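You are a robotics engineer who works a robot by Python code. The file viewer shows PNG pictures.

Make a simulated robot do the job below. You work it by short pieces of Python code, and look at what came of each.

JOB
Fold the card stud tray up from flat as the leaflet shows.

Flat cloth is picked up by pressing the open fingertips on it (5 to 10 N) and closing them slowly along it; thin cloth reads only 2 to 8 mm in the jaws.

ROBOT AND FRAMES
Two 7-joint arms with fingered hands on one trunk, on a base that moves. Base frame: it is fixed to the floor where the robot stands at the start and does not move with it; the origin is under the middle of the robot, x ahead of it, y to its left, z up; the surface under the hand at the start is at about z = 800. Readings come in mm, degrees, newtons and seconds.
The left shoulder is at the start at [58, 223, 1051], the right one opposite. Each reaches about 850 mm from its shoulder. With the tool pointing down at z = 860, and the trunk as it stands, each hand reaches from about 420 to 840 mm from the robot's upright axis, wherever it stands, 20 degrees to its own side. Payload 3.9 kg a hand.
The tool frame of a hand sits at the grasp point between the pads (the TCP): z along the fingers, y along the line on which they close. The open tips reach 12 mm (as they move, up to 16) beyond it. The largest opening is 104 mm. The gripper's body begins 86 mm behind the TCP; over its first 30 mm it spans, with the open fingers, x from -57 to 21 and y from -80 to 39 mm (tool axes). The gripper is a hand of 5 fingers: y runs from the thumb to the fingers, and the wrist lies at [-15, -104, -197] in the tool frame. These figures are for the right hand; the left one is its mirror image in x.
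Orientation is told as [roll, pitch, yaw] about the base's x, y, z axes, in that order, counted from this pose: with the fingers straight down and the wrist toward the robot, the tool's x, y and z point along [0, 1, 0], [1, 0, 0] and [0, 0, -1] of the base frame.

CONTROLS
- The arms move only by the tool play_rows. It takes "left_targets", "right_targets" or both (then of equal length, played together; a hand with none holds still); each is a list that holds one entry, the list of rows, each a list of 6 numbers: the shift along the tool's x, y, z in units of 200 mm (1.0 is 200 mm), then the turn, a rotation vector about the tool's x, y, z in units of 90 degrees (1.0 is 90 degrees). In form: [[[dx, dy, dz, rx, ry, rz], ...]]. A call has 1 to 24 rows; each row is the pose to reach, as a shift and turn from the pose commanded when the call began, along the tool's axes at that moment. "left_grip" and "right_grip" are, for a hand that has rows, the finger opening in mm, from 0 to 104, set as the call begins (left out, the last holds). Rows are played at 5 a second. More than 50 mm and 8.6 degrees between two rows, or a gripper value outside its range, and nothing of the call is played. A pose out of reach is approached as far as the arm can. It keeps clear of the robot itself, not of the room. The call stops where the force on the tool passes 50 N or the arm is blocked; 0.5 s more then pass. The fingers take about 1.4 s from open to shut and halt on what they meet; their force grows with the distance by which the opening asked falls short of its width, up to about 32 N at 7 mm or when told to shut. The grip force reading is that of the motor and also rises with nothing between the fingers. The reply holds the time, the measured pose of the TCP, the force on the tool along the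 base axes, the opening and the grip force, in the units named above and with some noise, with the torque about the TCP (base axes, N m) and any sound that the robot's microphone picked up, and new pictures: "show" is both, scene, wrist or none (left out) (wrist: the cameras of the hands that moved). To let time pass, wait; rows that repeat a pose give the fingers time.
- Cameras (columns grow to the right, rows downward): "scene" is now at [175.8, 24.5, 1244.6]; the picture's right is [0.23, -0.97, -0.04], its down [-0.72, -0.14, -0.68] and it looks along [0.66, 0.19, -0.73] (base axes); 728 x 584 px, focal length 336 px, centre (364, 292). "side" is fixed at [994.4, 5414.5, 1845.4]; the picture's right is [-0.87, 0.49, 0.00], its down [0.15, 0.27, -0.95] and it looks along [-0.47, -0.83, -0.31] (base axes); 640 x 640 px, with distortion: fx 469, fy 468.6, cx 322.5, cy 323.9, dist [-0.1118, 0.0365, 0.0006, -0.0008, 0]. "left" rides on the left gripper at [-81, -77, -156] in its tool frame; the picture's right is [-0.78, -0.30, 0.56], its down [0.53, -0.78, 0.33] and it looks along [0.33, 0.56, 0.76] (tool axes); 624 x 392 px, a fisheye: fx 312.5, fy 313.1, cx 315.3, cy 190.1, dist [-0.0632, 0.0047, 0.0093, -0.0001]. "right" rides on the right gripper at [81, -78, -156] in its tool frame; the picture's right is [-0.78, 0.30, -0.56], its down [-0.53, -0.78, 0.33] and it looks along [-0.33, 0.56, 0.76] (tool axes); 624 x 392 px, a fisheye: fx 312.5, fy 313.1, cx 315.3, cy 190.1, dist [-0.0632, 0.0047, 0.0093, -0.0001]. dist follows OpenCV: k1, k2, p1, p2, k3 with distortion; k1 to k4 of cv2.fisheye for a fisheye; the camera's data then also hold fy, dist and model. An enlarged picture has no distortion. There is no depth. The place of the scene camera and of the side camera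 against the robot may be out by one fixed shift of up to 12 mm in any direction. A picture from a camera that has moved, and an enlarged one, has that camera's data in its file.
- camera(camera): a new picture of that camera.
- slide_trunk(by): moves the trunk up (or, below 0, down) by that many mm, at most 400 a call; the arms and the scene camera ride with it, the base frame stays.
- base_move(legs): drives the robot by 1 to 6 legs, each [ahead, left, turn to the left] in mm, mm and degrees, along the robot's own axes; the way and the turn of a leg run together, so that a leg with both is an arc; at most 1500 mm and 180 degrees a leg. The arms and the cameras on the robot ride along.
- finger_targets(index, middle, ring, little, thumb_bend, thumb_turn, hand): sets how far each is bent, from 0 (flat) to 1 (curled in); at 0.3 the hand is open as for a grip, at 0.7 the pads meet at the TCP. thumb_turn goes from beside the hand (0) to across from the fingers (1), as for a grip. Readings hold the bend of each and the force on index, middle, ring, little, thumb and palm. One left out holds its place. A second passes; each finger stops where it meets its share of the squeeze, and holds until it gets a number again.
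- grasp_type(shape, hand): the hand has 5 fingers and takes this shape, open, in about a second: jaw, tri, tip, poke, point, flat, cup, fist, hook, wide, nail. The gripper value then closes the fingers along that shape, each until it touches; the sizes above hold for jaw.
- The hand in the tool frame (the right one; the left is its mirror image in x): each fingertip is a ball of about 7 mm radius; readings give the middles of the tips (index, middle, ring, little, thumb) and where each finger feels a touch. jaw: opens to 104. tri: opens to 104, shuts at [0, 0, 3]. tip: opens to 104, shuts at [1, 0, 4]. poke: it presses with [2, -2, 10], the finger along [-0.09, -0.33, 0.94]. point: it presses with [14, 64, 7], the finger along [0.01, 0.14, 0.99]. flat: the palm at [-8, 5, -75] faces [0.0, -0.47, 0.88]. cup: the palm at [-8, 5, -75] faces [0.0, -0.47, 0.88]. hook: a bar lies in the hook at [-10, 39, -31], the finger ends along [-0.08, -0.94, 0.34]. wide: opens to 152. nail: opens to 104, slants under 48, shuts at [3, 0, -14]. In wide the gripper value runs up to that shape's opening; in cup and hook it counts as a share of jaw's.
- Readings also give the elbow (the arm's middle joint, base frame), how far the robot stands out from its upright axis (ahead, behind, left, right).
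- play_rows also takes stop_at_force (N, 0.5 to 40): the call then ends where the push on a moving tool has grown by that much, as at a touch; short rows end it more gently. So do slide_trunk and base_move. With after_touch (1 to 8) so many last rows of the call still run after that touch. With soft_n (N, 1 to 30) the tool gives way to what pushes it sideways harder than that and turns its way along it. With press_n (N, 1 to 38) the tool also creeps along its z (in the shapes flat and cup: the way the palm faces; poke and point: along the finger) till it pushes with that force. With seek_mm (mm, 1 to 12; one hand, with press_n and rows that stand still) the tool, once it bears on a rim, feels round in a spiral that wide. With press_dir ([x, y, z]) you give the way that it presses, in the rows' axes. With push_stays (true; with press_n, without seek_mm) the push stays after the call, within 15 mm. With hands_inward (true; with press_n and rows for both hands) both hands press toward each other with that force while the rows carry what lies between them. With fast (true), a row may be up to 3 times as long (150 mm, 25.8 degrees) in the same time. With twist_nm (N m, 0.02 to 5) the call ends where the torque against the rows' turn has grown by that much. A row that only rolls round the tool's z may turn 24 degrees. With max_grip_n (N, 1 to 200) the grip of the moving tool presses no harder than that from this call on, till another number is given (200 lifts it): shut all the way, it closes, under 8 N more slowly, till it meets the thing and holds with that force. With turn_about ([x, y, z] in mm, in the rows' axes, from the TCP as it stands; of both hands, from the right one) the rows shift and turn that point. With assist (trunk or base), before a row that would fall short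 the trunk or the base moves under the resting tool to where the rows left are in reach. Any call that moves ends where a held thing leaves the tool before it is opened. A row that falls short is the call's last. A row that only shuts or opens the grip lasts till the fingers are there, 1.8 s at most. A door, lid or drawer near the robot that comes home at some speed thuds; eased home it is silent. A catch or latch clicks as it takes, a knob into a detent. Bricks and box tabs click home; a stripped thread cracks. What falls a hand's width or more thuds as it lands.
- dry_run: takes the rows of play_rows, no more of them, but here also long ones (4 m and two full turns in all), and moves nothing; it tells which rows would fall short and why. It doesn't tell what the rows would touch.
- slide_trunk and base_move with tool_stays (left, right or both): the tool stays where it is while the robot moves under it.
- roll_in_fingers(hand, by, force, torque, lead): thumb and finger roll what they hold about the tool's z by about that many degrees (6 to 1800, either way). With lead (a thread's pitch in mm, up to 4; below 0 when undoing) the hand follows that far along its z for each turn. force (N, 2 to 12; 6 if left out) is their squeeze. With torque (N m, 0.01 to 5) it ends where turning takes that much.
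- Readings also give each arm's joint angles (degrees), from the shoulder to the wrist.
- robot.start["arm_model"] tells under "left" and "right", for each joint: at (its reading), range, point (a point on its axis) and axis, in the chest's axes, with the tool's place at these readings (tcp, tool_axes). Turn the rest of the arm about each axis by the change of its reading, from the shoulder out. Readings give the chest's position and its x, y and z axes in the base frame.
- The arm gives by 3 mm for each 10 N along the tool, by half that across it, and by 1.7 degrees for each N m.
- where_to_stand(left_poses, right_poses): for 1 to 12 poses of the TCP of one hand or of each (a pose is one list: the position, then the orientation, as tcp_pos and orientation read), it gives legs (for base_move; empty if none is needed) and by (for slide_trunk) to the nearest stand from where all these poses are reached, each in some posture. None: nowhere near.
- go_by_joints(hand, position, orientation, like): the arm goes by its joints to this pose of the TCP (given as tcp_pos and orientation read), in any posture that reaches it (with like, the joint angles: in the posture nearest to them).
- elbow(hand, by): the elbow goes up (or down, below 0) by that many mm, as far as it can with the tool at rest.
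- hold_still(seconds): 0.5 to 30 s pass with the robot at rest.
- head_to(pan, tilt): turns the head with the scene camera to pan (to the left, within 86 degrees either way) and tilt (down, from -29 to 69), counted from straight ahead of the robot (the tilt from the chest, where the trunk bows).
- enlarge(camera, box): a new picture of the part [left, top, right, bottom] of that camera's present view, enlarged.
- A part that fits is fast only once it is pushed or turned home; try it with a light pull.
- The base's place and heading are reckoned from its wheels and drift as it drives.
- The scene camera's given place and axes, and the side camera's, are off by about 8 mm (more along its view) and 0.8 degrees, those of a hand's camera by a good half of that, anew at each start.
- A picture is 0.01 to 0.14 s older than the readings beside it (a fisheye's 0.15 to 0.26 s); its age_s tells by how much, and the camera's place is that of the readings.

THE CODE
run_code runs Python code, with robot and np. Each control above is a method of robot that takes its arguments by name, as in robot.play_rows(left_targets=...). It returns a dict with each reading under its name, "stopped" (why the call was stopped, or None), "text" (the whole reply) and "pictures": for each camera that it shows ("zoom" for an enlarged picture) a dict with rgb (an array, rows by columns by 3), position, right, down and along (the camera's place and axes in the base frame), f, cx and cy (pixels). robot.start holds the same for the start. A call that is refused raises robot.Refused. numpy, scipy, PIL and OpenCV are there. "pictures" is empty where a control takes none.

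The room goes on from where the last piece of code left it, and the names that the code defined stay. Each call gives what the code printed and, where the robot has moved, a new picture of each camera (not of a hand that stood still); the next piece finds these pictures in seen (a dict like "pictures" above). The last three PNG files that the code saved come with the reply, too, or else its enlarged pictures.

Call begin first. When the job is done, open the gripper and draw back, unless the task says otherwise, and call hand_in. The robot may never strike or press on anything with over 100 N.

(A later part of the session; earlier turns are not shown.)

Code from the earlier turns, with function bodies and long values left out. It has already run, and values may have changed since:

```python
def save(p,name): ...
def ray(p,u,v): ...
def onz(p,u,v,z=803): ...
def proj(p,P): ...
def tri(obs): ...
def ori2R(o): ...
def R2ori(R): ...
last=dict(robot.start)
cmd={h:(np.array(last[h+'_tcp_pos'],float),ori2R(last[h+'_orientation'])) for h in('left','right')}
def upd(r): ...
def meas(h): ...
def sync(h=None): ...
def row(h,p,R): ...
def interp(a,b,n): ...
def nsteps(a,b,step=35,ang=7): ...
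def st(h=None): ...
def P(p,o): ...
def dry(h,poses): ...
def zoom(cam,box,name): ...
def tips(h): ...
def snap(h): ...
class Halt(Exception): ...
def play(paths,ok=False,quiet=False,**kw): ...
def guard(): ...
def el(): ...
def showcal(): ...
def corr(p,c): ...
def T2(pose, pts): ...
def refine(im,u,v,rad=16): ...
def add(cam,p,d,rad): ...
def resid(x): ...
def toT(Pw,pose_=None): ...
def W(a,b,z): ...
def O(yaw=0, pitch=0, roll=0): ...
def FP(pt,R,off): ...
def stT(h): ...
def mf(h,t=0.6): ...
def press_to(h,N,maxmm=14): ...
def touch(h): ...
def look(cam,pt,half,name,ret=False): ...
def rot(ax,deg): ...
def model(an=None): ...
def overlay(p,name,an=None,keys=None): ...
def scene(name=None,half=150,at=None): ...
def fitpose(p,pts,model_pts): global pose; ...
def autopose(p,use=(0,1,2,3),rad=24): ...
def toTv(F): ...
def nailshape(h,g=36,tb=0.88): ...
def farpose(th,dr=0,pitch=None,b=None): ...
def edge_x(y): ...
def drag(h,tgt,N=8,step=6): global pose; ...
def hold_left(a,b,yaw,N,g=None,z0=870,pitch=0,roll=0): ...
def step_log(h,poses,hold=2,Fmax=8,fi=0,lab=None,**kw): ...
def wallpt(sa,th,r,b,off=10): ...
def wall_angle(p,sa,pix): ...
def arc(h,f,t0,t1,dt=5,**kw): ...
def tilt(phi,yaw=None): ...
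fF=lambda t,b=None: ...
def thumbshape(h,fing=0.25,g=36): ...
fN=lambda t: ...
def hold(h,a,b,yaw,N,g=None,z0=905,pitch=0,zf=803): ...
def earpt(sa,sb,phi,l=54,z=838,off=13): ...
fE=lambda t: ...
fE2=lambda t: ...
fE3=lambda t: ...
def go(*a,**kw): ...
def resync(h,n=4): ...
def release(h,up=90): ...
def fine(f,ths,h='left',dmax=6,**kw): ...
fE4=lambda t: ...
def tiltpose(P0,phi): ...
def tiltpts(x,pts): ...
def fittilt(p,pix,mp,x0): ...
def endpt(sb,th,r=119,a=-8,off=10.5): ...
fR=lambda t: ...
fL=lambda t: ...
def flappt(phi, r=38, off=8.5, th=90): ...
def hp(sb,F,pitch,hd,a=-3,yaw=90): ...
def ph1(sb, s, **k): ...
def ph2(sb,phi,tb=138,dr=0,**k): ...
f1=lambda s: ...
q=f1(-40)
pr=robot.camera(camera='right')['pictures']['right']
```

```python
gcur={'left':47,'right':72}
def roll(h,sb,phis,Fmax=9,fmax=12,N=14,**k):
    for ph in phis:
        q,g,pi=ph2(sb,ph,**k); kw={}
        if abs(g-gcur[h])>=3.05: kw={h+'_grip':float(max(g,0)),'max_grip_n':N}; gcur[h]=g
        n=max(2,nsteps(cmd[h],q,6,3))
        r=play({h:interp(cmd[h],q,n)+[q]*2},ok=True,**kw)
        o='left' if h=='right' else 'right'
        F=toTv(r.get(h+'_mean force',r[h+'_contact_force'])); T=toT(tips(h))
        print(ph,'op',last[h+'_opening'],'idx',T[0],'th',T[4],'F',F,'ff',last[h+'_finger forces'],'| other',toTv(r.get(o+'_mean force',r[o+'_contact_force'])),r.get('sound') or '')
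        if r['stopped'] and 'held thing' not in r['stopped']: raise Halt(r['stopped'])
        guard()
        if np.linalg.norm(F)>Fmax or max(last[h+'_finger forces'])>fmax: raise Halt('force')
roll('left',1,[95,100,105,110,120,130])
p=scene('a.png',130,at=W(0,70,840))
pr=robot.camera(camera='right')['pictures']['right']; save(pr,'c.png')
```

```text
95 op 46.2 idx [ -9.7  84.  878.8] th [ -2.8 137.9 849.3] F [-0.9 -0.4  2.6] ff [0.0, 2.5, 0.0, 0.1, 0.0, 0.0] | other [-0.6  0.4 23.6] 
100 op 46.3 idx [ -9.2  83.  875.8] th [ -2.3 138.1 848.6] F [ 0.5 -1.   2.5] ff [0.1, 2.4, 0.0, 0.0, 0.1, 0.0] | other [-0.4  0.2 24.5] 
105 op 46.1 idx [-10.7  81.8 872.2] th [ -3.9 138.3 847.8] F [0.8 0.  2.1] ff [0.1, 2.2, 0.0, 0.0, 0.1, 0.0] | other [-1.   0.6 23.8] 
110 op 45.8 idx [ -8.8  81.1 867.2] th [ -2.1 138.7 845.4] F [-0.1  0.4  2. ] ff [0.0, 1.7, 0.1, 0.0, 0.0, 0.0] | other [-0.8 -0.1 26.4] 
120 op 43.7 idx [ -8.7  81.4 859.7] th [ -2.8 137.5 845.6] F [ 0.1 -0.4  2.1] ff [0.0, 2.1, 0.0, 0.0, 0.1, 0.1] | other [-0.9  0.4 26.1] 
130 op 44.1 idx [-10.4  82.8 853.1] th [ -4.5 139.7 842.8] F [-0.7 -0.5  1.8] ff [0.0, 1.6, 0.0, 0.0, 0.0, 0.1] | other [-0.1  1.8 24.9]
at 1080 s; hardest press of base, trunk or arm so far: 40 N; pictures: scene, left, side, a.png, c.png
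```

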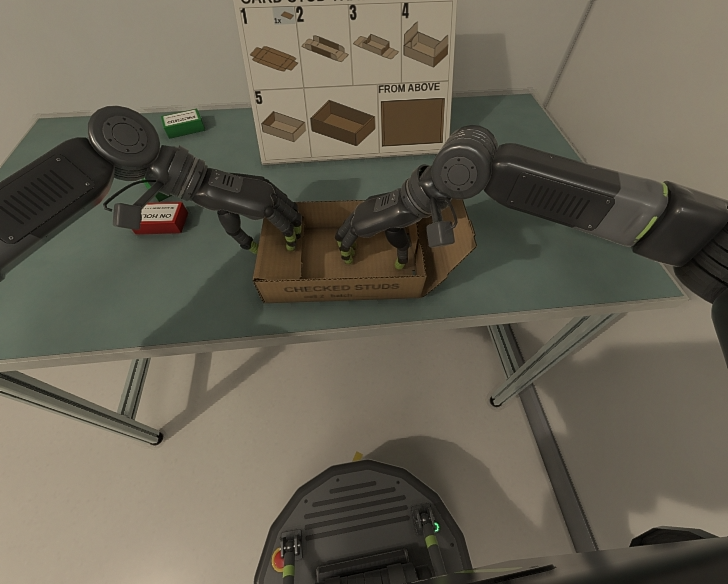

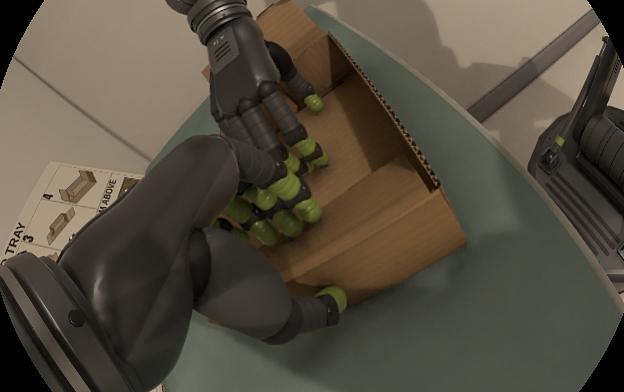

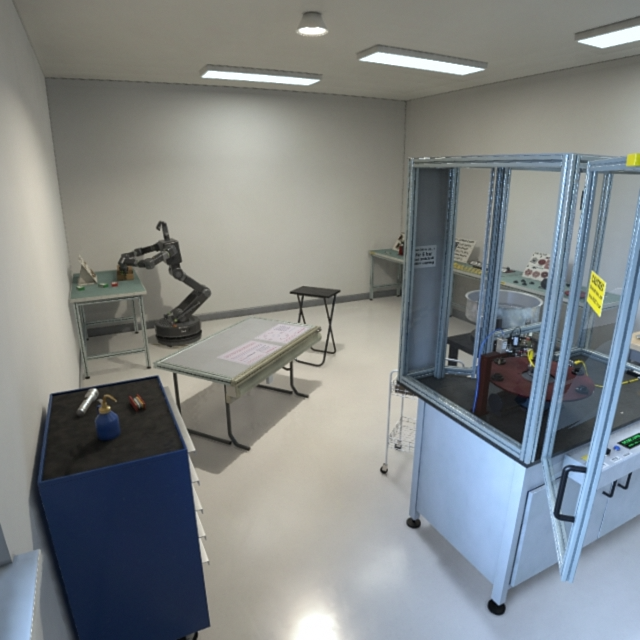

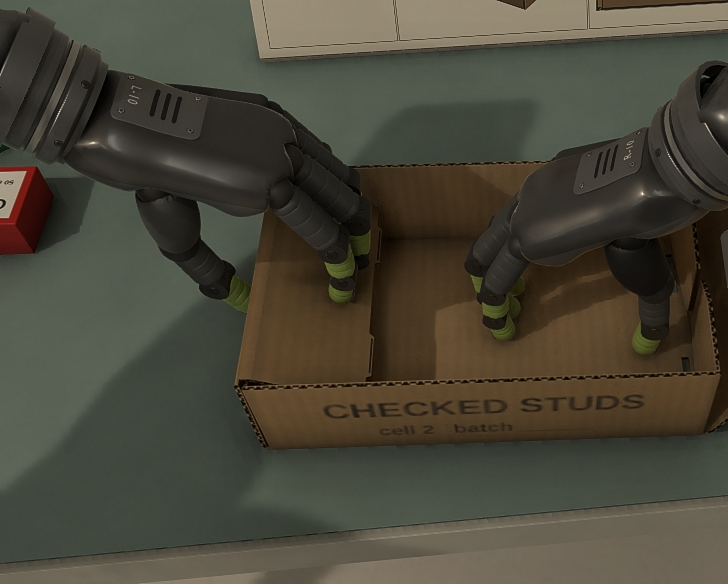

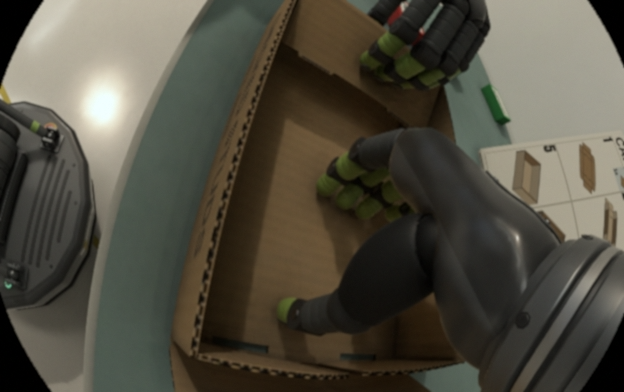

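```python
roll('left',1,[134,142,150,158,165],tb=137)
p=scene('a.png',130,at=W(0,70,840))
pr=look('right',W(-20,115,815),110,'c.png')
```

```text
134 op 37.1 idx [ -8.5  87.7 848.9] th [ -3.2 137.2 841.3] F [-0.   1.   2.2] ff [1.3, 1.2, 0.3, 0.0, 3.9, 0.0] | other [-0.2  1.3 23.9] 
142 op 32.4 idx [ -9.2  90.4 843.5] th [ -3.9 137.1 839.3] F [0.5 1.4 4.9] ff [1.4, 1.3, 0.3, 0.0, 2.3, 0.0] | other [ 0.   1.9 24.2] 
150 op 29.6 idx [ -9.2  95.2 838.8] th [ -2.7 134.8 836.8] F [0.8 2.5 4.6] ff [2.1, 1.3, 0.6, 0.0, 7.1, 0.1] | other [-0.2  1.1 23.6] 
158 op 24.3 idx [ -8.4  96.1 837.5] th [ -3.1 136.1 836.1] F [0.3 3.9 4.7] ff [1.1, 0.3, 1.0, 0.0, 2.8, 0.0] | other [ 0.1  1.  23.7] 
165 op 21.7 idx [ -9.6 102.  833.4] th [ -4.7 134.  833.6] F [0.1 3.6 5.4] ff [2.9, 1.5, 0.7, 0.0, 7.5, 0.0] | other [ 0.4  1.2 23.7]
at 1087 s; hardest press of base, trunk or arm so far: 40 N; pictures: scene, left, side, a.png, c.png
```

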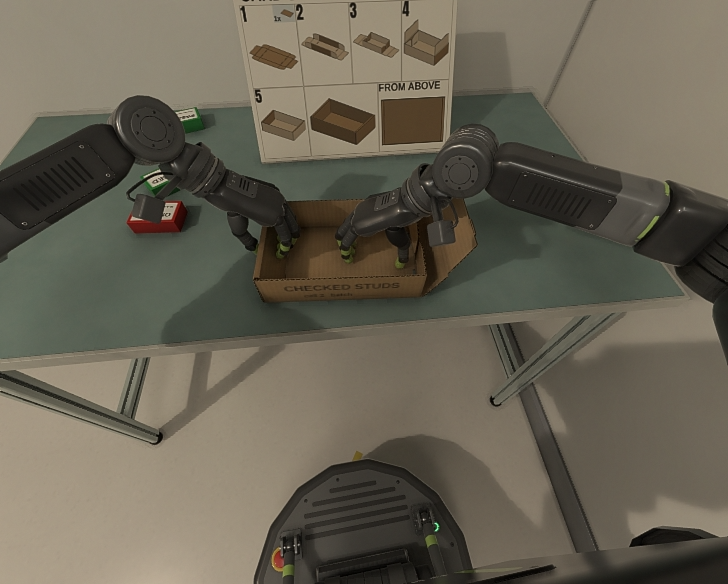

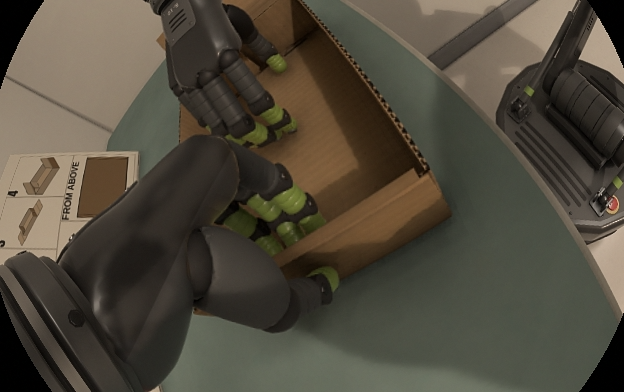

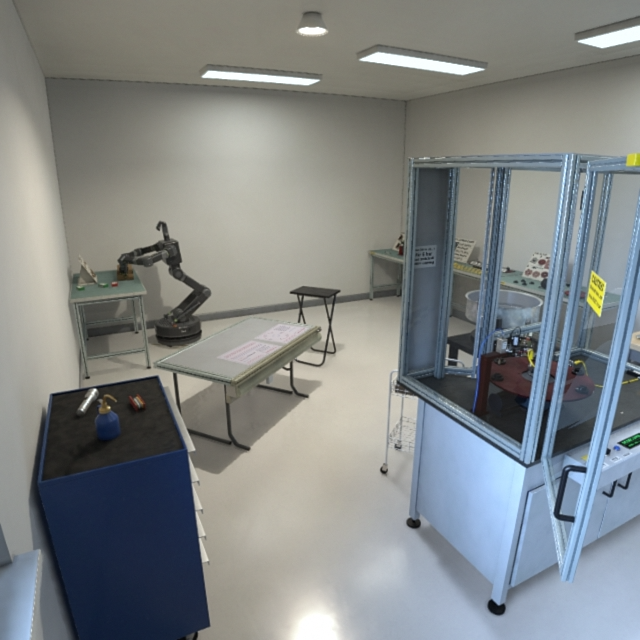

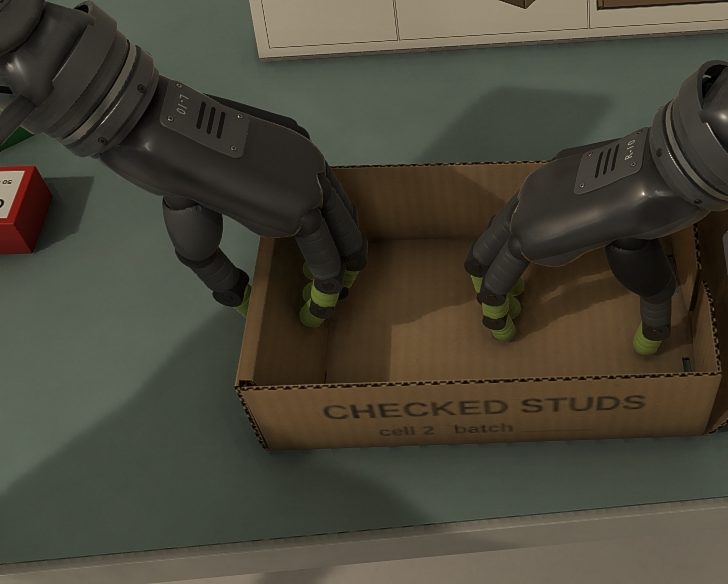

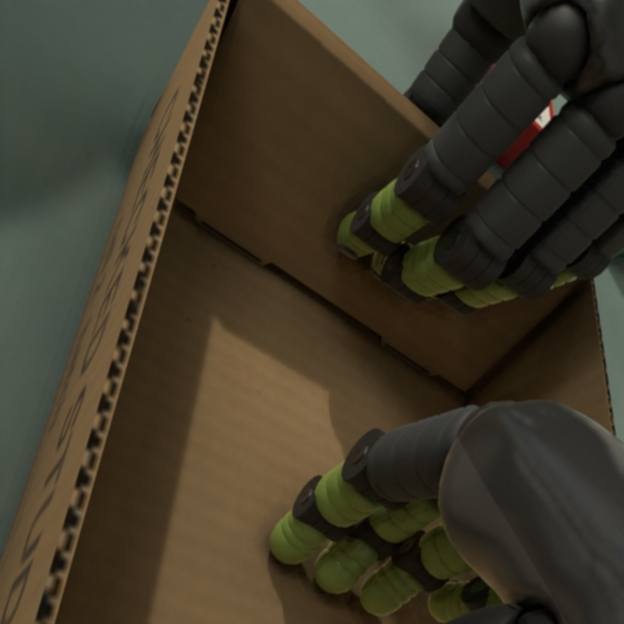

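```python
try:
    roll('left',1,[171,176,181],tb=137.5,N=16,fmax=20,Fmax=12)
finally:
    p=scene('a.png',130,at=W(0,70,840))
    pr=look('right',W(-20,115,815),110,'c.png')
```

```text
171 op 21.4 idx [-10.  102.6 832.9] th [ -3.7 134.9 834.3] F [1.7 0.1 6.9] ff [6.9, 5.5, 1.7, 0.0, 12.9, 0.0] | other [ 0.1  1.8 24.3] 
176 op 21.2 idx [ -9.5 104.6 833.2] th [ -3.1 136.9 835.3] F [ 0.6 -2.6  9.6] ff [8.2, 7.9, 1.7, 0.1, 12.4, 0.0] | other [ 0.7  2.9 23.4] 
181 op 21.6 idx [ -9.4 104.6 832.8] th [ -3.  136.8 835.6] F [ 0.6 -4.3 12.4] ff [9.2, 9.2, 1.9, 0.0, 12.7, 0.1] | other [ 1.1  2.8 23.1] 
Traceback (most recent call last):
  File "code110", line 3, in <module>
    roll('left',1,[171,176,181],tb=137.5,N=16,fmax=20,Fmax=12)
    ~~~~^^^^^^^^^^^^^^^^^^^^^^^^^^^^^^^^^^^^^^^^^^^^^^^^^^^^^^
  File "code108", line 14, in roll
    if np.linalg.norm(F)>Fmax or max(last[h+'_finger forces'])>fmax: raise Halt('force')
                                                                     ^^^^^^^^^^^^^^^^^^^
Halt: force
at 1090 s; hardest press of base, trunk or arm so far: 40 N; pictures: scene, left, side, a.png, c.png
```

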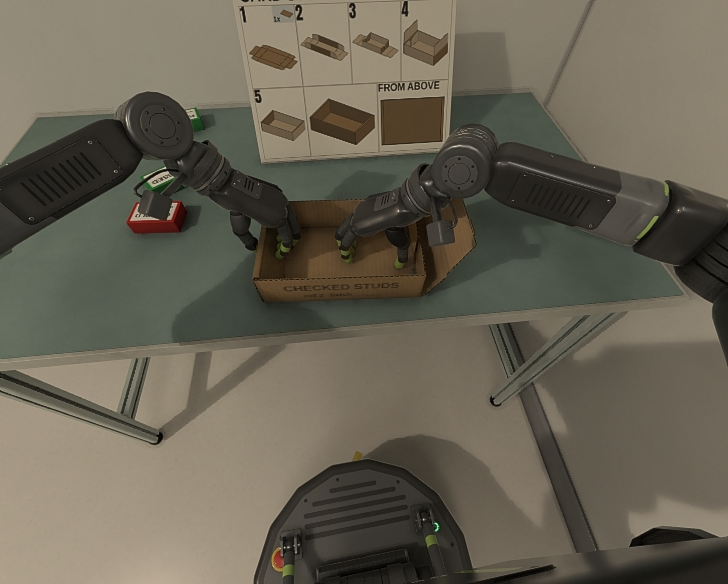

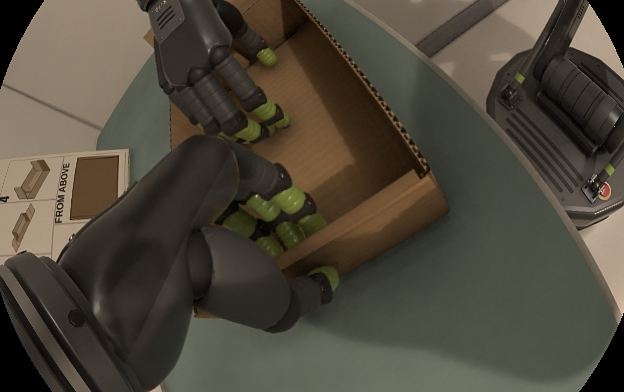

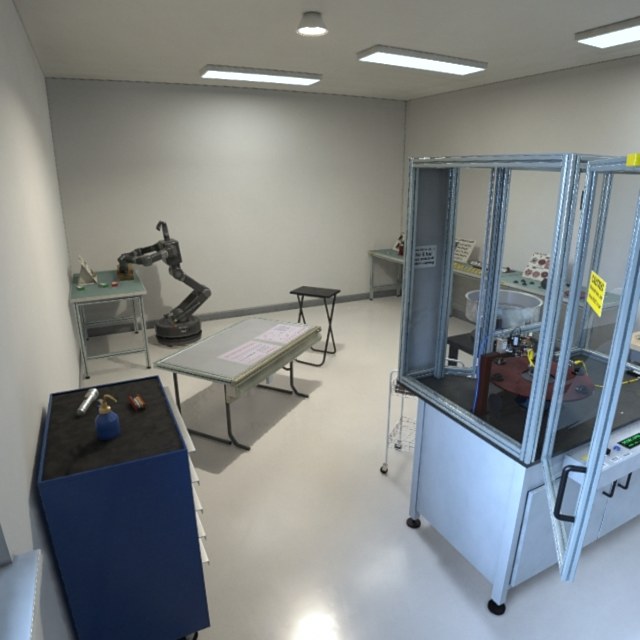

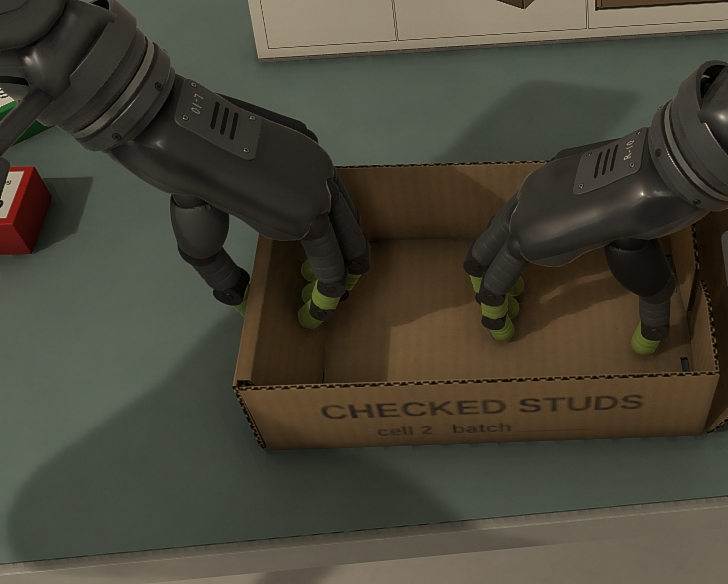

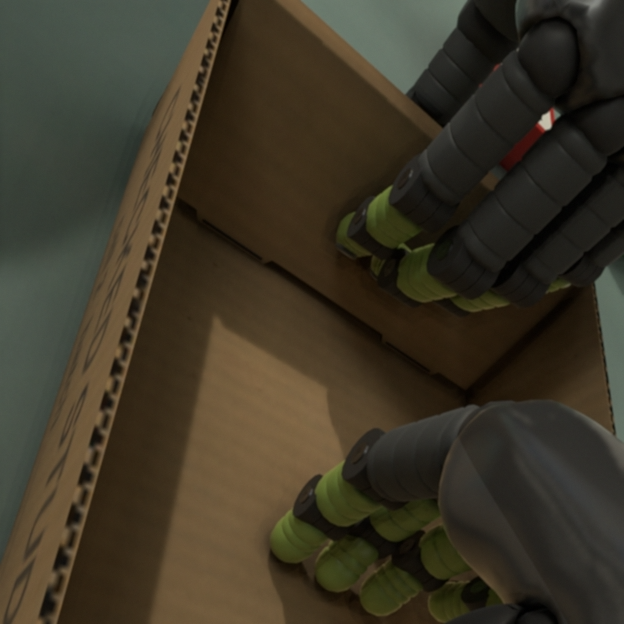

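```python
def nudge(h,da=0,db=0,dz=0,n=4,**kw):
    p0,R_=cmd[h]; q=(p0+(W(da,db,0)-W(0,0,0))+[0,0,dz],R_)
    r=play({h:[q]*n},ok=True,**kw)
    o='left' if h=='right' else 'right'
    F=toTv(r.get(h+'_mean force',r[h+'_contact_force'])); T=toT(tips(h))
    print('op',last[h+'_opening'],'idx',T[0],'th',T[4],'F',F,'ff',last[h+'_finger forces'],'| other',toTv(r.get(o+'_mean force',r[o+'_contact_force'])))
    return F
for i in range(5):
    F=nudge('left',dz=1.5)
    if F[2]<-2 or last['left_opening']<13: break
pr=look('right',W(-20,115,815),110,'c.png')
```

```text
op 20.4 idx [-10.9 103.4 830. ] th [ -4.7 134.9 834.8] F [ 2.3 -4.9  9.1] ff [9.6, 7.2, 2.4, 0.0, 11.8, 0.0] | other [ 0.4  2.5 24.7]
op 20.2 idx [-10.9 103.5 830.1] th [ -4.7 135.  834.9] F [ 1.4 -3.9  7.7] ff [9.4, 6.5, 2.3, 0.0, 11.7, 0.1] | other [ 0.2  2.1 25.4]
op 19.9 idx [-10.9 103.7 830.1] th [ -4.7 135.2 835. ] F [ 0.9 -4.5  5.8] ff [9.2, 6.0, 2.3, 0.0, 11.5, 0.0] | other [ 0.2  2.5 25.8]
op 19.8 idx [ -9.4 105.1 832.3] th [ -3.2 136.1 836. ] F [ 0.  -3.8  4.1] ff [8.7, 5.6, 1.9, 0.1, 11.3, 0.0] | other [ 0.4  2.  25.8]
op 19.7 idx [ -9.7 105.3 832.5] th [ -3.3 135.2 836.6] F [ 1.1 -3.4  1.2] ff [8.2, 5.3, 1.8, 0.0, 10.9, 0.0] | other [-0.7  2.1 26.1]
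at 1094 s; hardest press of base, trunk or arm so far: 40 N; pictures: scene, side, c.png
```

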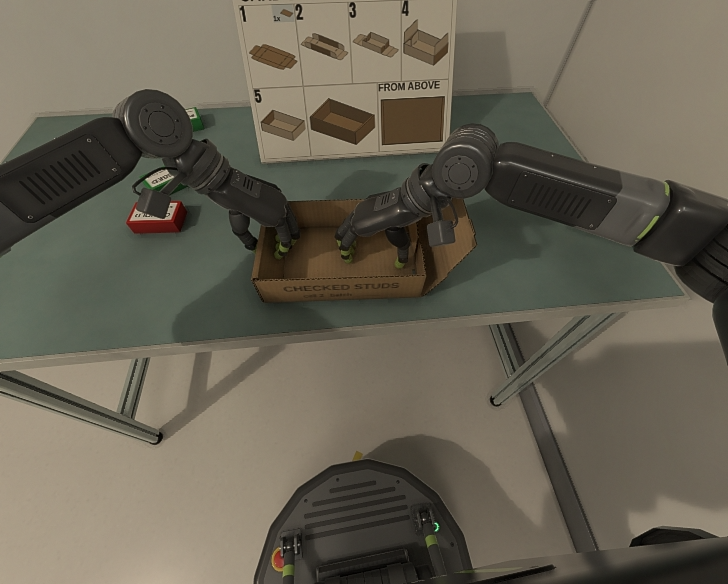

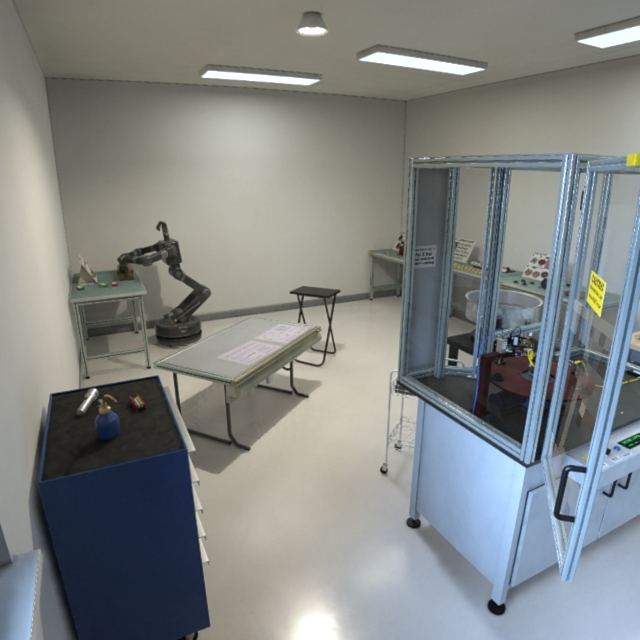

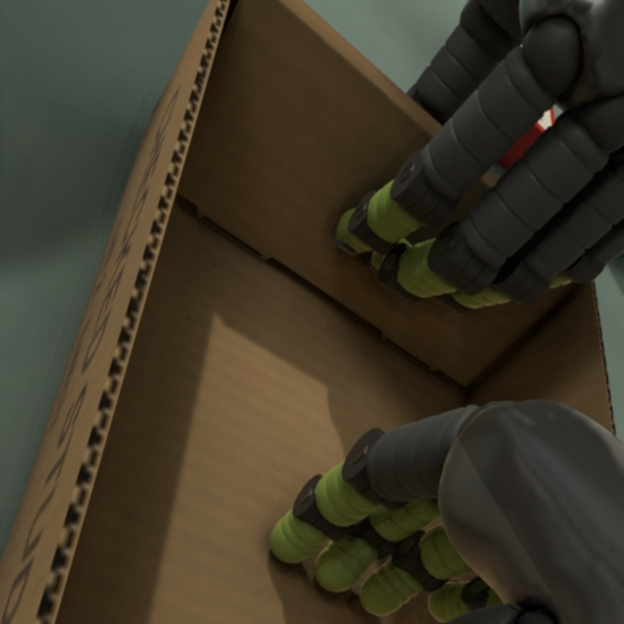

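```python
F=nudge('left',dz=2)
F=nudge('left',dz=1.5)
for N in (20,25):
    F=nudge('left',n=7,left_grip=5,max_grip_n=N); gcur['left']=5
    if last['left_opening']<13: break
pr=look('right',W(-20,115,815),110,'c.png')
p=scene('a.png',130,at=W(0,70,840))
```

```text
op 19.3 idx [-10.2 104.5 832.8] th [ -3.6 135.6 837.4] F [ 1.9 -4.1 -0. ] ff [7.8, 5.2, 1.8, 0.1, 10.5, 0.0] | other [-1.   2.2 26.5]
op 19.2 idx [-10.3 104.4 833. ] th [ -3.9 135.5 837.6] F [ 2.  -3.5 -0.3] ff [7.3, 4.8, 1.6, 0.0, 10.5, 0.0] | other [-1.   1.6 26.4]
op 16.4 idx [ -9.6 104.5 832.8] th [ -4.2 134.1 835.7] F [ 1.4 -3.5 -0.1] ff [9.2, 6.9, 1.9, 0.0, 15.0, 0.0] | other [-0.8  2.  26.6]
op 14.4 idx [ -9.8 105.7 833.6] th [ -4.1 134.4 835.9] F [ 1.7 -3.   0.2] ff [12.5, 8.6, 1.9, 0.0, 20.7, 0.1] | other [-0.9  1.8 25.4]
at 1099 s; hardest press of base, trunk or arm so far: 40 N; pictures: scene, left, side, c.png, a.png
```

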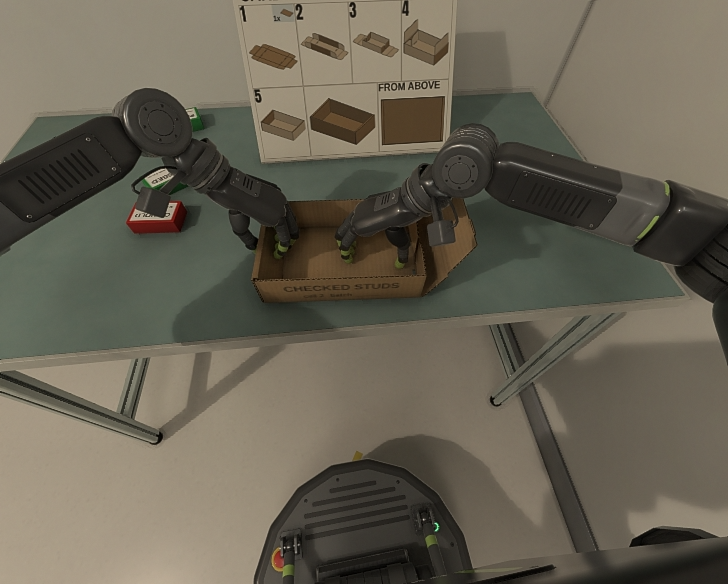

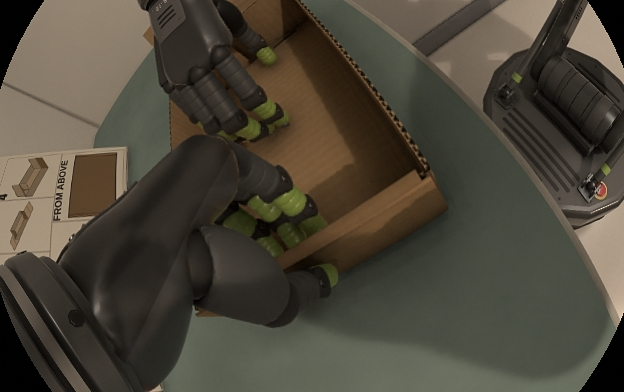

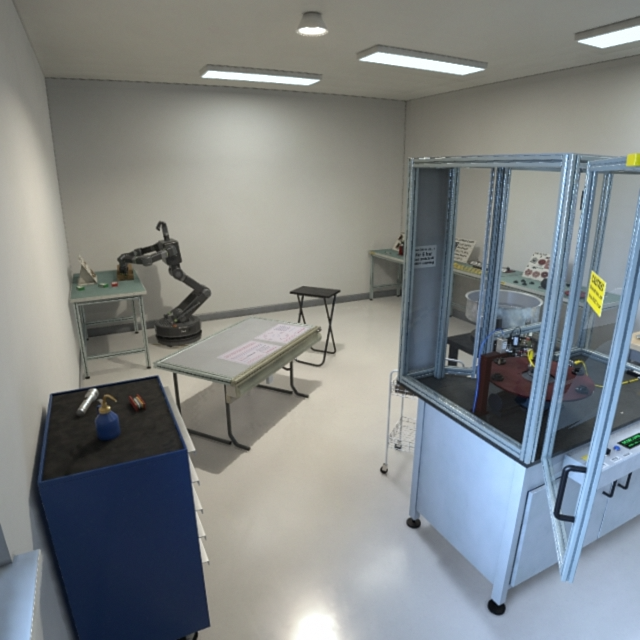

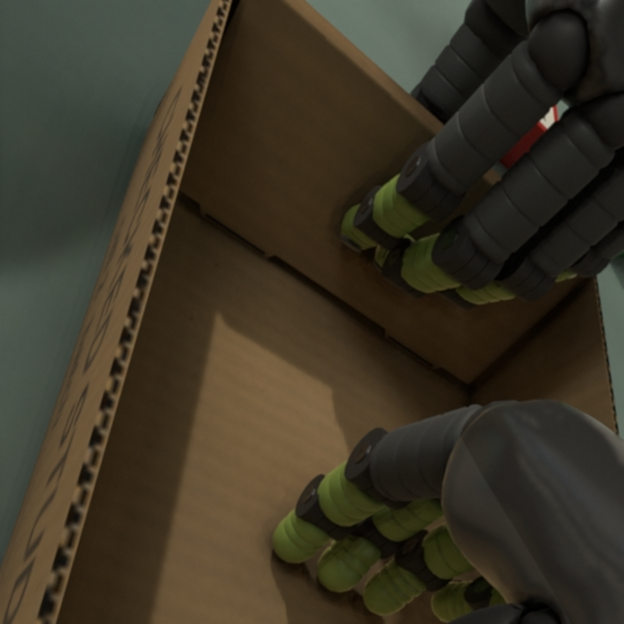

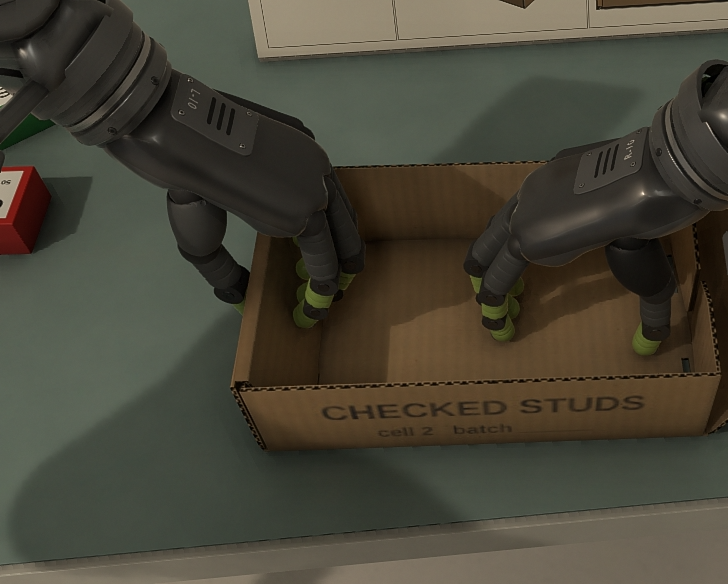

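```python
for uv in [(319,380),(321,350),(322,335)]: print(toT(onz(p,*uv,806)))
for uv in [(232,386),(248,384),(256,235),(271,238)]: print(toT(onz(p,*uv,868)))
print('near bottom',toT(onz(p,267,450,800)), 'slot R', toT(onz(p,686,363,803)))
for uv in [(205,214),(269,258),(387,336),(436,368)]: print('tab',toT(onz(pr,*uv,804)))
z=look('scene',W(-60,118,835),50,'a.png')
z2=look('left',W(-75,125,850),60,'b.png')
z3=look('right',W(-45,112,806),45,'c.png')
print(last['left_touch'],last['left_fingertips'],last['left_torque'] if 'left_torque' in last else list(last))
```

```text
[-37.8 100.3 806. ]
[-15.1 101.  806. ]
[ -3.4 101.4 806. ]
[-85.1 128.8 868. ]
[-84.1 120.8 868. ]
[ 21.8 129.7 868. ]
[ 19.1 120.8 868. ]
near bottom [-82.2 127.4 800. ] slot R [ -31.3 -122.   803. ]
tab [-53.1 101.4 804. ]
tab [-25.4 100.6 804. ]
tab [ 33.6 100.7 804. ]
tab [ 61.9 100.9 804. ]
[[-6.3, 12.1, 6.3], [13.1, 13.3, 9.5], [28.3, 10.5, 0.9], None, [0.2, -9.2, 2.2]] [[-6.3, 15.1, 3.4], [10.7, 16.8, 3.4], [28.5, 14.7, -1.1], [43.2, 12.2, -11.8], [-0.7, -13.8, 3.3]] ['stopped', 'text', 'clock', 'left_tcp_pos', 'left_orientation', 'left_contact_force', 'left_ft_torque', 'left_opening', 'left_grasp_force', 'left_shape', 'left_bend', 'left_finger forces', 'left_fingertips', 'left_joint angles', 'left_elbow', 'right_tcp_pos', 'right_orientation', 'right_contact_force', 'right_ft_torque', 'right_opening', 'right_grasp_force', 'right_shape', 'right_bend', 'right_finger forces', 'right_fingertips', 'right_joint angles', 'right_elbow', 'trunk travel left (down, up)', 'robot x, y, heading', 'stands out', 'chest position', 'chest axes', 'head pan, tilt', 'pictures', 'arm_model', 'left_mean force', 'right_mean force', "right joints allow a turn about the tool's z of", "left joints allow a turn about the tool's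 z of", 'left_touch', 'stopped in row 14 (left hand)', 'the right forearm leant on something, up to 23 N', 'stops so far', 'stopped in row 3 (right hand)', 'the right forearm leant on something, up to 30 N', 'stopped in row 2 (right hand)', 'the right forearm leant on something, up to 10 N', 'the right forearm leant on something, up to 43 N', 'hardest press of base, trunk or arm so far', 'the right forearm leant on something, up to 28 N', 'the right forearm leant on something, up to 8 N', 'the right forearm leant on something, up to 45 N', 'stopped in row 11 (left hand)', 'stopped in row 13 (right hand)', 'stopped in row 8 (left hand)', 'left_still pressing with', 'right_touch', 'stopped in row 4 (left hand)', 'stopped in row 5 (left hand)', 'stopped in row 3 (left hand)', 'stopped in row 17 (right hand)', 'stopped in row 1 (left hand)', 'right hand out of reach, approached as far as the arm can', 'left hand out of reach, approached as far as the arm can', 'stopped in row 9 (right hand)', 'right_still pressing with', 'stopped in row 10 (left hand)', 'stopped in row 4 (right hand)', 'stopped in row 6 (right hand)', 'stopped in row 16 (left hand)', 'stopped in row 16 (right hand)']
at 1099 s; hardest press of base, trunk or arm so far: 40 N; pictures: a.png, b.png, c.png
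```

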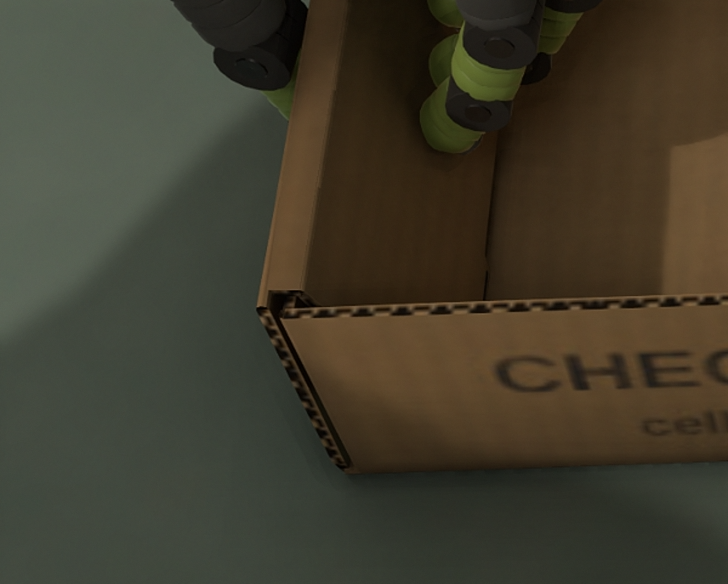

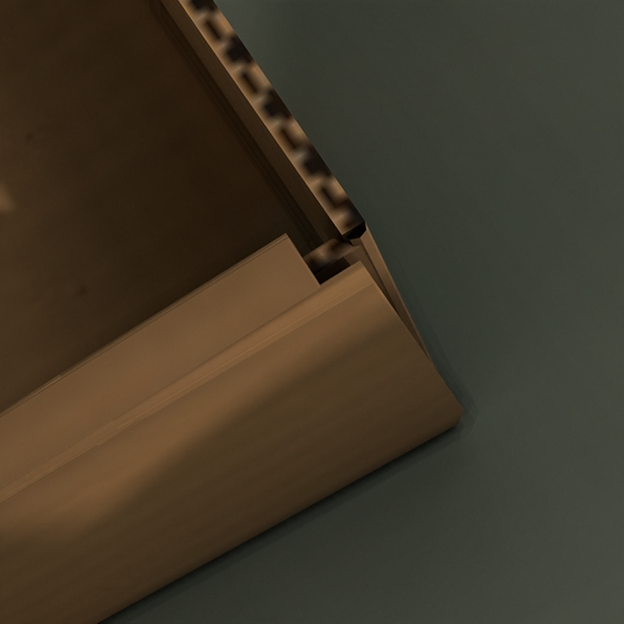

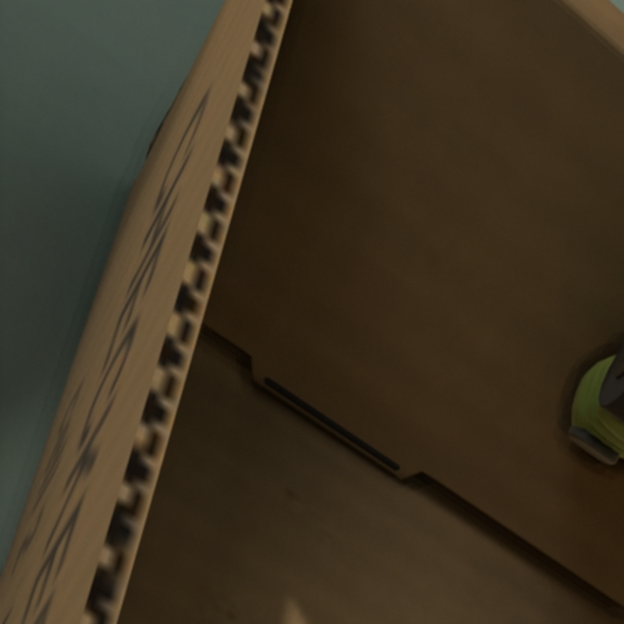

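```python
def pitch_about(h,sb,dp,pt=None,n=4,da=0,db=0,dz=0,**kw):
    p0,R_=cmd[h]
    pt=p0+R_@np.array(last[h+'_fingertips'][4]) if pt is None else pt
    Rr=O(-sb*90,dp)@O(-sb*90,0).T
    cmd_new=(pt+Rr@(p0-pt)+(W(da,db,0)-W(0,0,0))+[0,0,dz],Rr@R_)
    r=play({h:[cmd_new]*n},ok=True,**kw)
    o='left' if h=='right' else 'right'
    F=toTv(r.get(h+'_mean force',r[h+'_contact_force'])); T=toT(tips(h))
    print('op',last[h+'_opening'],'idx',T[0],'th',T[4],'F',F,'T',toTv(last[h+'_ft_torque']),'ff',last[h+'_finger forces'],'| other',toTv(r.get(o+'_mean force',r[o+'_contact_force'])))
for i in range(4):
    pitch_about('left',1,3.5)
    if last['left_opening']<9: break
z3=look('right',W(-45,112,806),45,'c.png')
z=look('scene',W(-60,118,835),50,'a.png')
```

```text
op 13.6 idx [ -9.4 108.5 834.9] th [ -3.4 135.1 836.7] F [ 0.5 -3.   0.4] T [-0.1  0.  -0.1] ff [11.3, 7.4, 2.1, 0.1, 19.1, 0.0] | other [-0.7  1.4 25. ]
op 12.7 idx [ -8.2 109.9 835.1] th [ -1.1 134.9 836.3] F [-0.5  0.  -0.2] T [ 0.1  0.  -0.1] ff [9.2, 5.7, 1.4, 1.1, 20.4, 0.0] | other [-0.8  0.6 25.1]
op 12.2 idx [ -8.5 111.  836.1] th [ -1.3 133.9 836.3] F [-0.4  1.4 -1.2] T [ 0.1 -0.  -0.1] ff [8.4, 5.8, 1.1, 1.9, 20.1, 0.1] | other [-1.1  0.3 25.6]
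op 11.8 idx [ -7.3 110.9 837.5] th [ -1.4 133.8 835.9] F [-0.2  1.3 -1.7] T [ 0.1 -0.  -0.2] ff [8.1, 5.8, 1.2, 2.7, 20.2, 0.0] | other [-1.2  0.4 25.3]
at 1103 s; hardest press of base, trunk or arm so far: 40 N; pictures: scene, left, side, c.png, a.png
```

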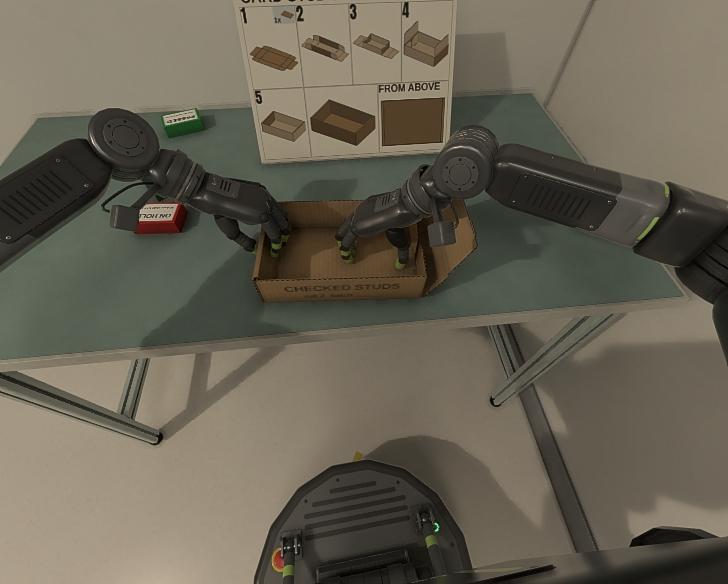

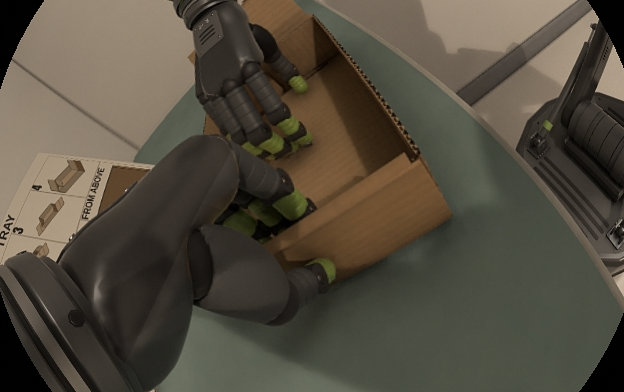

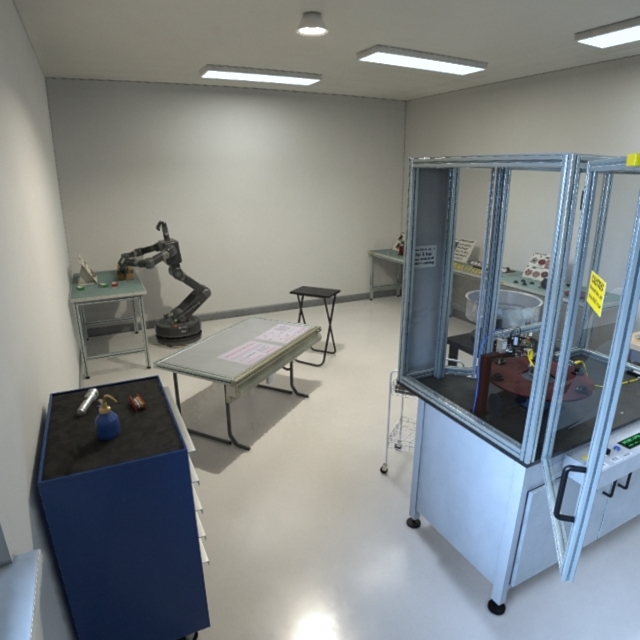

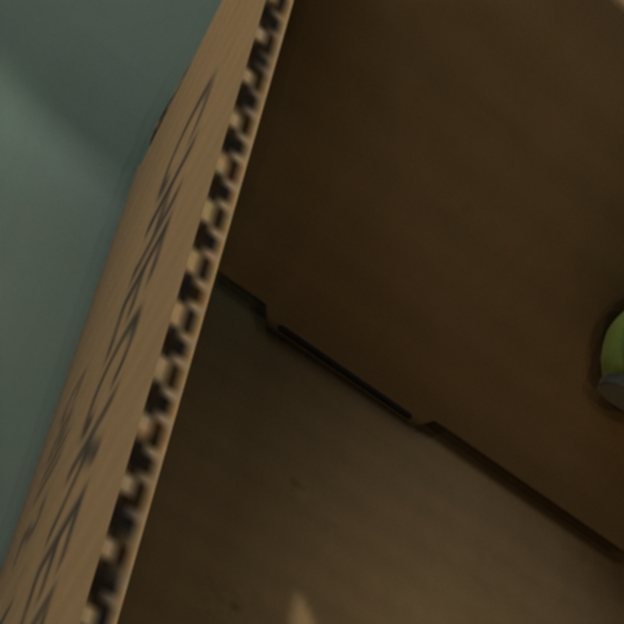

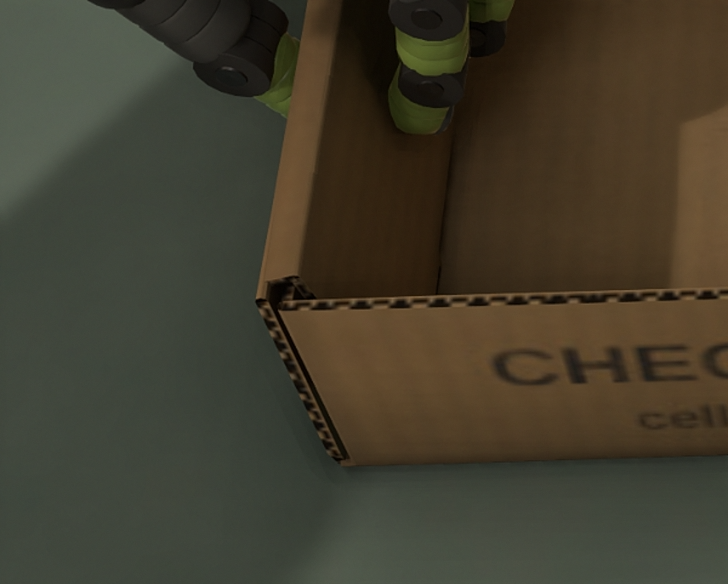

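```python
for uv in [(270,330),(420,427)]: print('tab',toT(onz(z3,*uv,803)))
for uv in [(440,270),(452,170)]: print('edge',toT(onz(z,*uv,806)))
for uv in [(258,299),(272,283),(298,277)]: print('top',toT(onz(z,*uv,868)))
print('near bottom',toT(onz(z,343,465,800)))
print(last['left_touch'],last['left_fingertips'],toT(tips('left')))
z2=look('left',W(-75,125,850),60,'b.png')
z4=look('right',W(0,112,820),120,'c.png')
```

```text
tab [-53.8 113.1 803. ]
tab [-24.9 114.1 803. ]
edge [-32.9 110.9 806. ]
edge [ -3.4 110.8 806. ]
top [-84.5 129.2 868. ]
top [-80.6 127.  868. ]
top [-79.3 122.  868. ]
near bottom [-81.5 128.9 800. ]
[[-4.8, 7.1, 4.1], [10.9, 8.6, 2.6], [27.7, 8.4, -0.9], [42.0, 8.1, -11.7], [0.3, -6.6, 2.4]] [[-4.8, 12.0, 3.5], [10.8, 13.0, 3.1], [27.8, 13.7, -1.3], [41.5, 13.9, -12.2], [1.1, -10.9, 1.5]] [[ -7.3 110.9 837.5]
 [  8.3 109.9 838. ]
 [ 25.3 109.9 842.3]
 [ 39.1 111.4 852.9]
 [ -1.4 133.8 835.9]]
at 1103 s; hardest press of base, trunk or arm so far: 40 N; pictures: b.png, c.png
```

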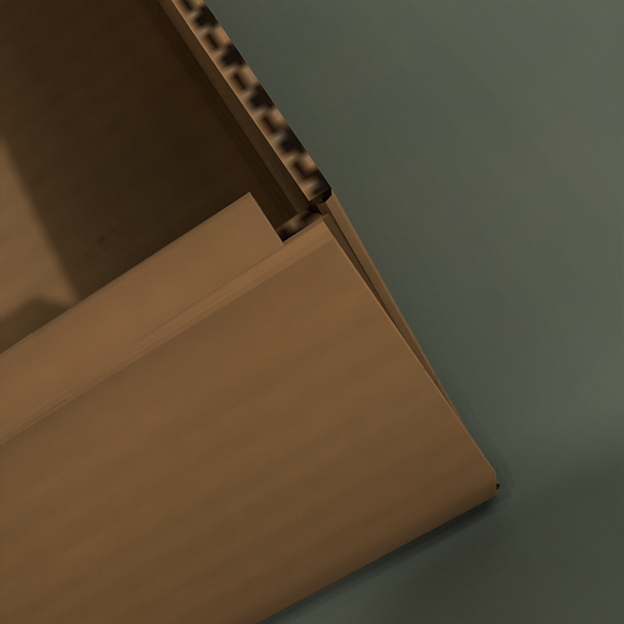

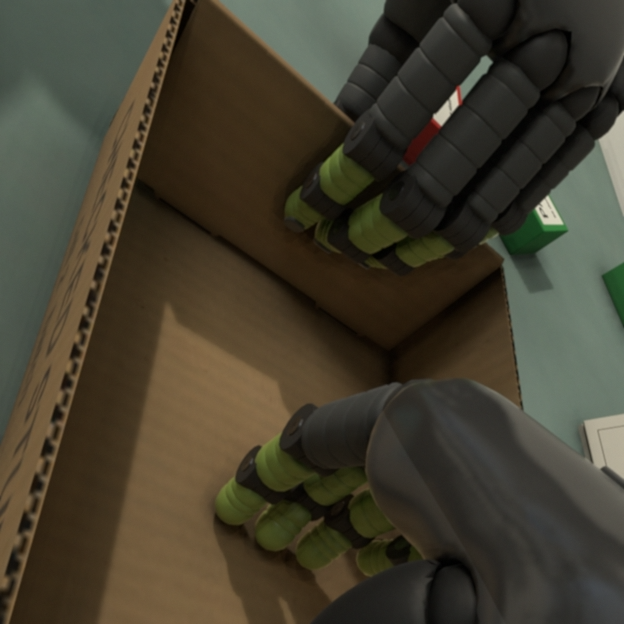

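```python
pitch_about('left',1,0,n=7,db=1.0,dz=-0.5,left_grip=0,max_grip_n=30); gcur['left']=0
print(last['left_touch'])
z3=look('right',W(-45,112,806),45,'c.png')
z=look('scene',W(-60,118,835),50,'a.png')
```

```text
op 9.0 idx [ -9.8 117.7 837.7] th [ -4.9 135.4 834.9] F [ 0.   2.1 -1.5] T [ 0.1  0.1 -0.2] ff [10.8, 6.6, 0.6, 3.1, 23.8, 0.1] | other [-1.5  0.3 25.6]
[[-5.7, 4.4, 1.8], [10.5, 5.1, 0.7], [27.1, 6.0, -2.9], [42.1, 7.6, -13.1], [-0.9, -4.1, 2.4]]
at 1104 s; hardest press of base, trunk or arm so far: 40 N; pictures: scene, side, c.png, a.png
```

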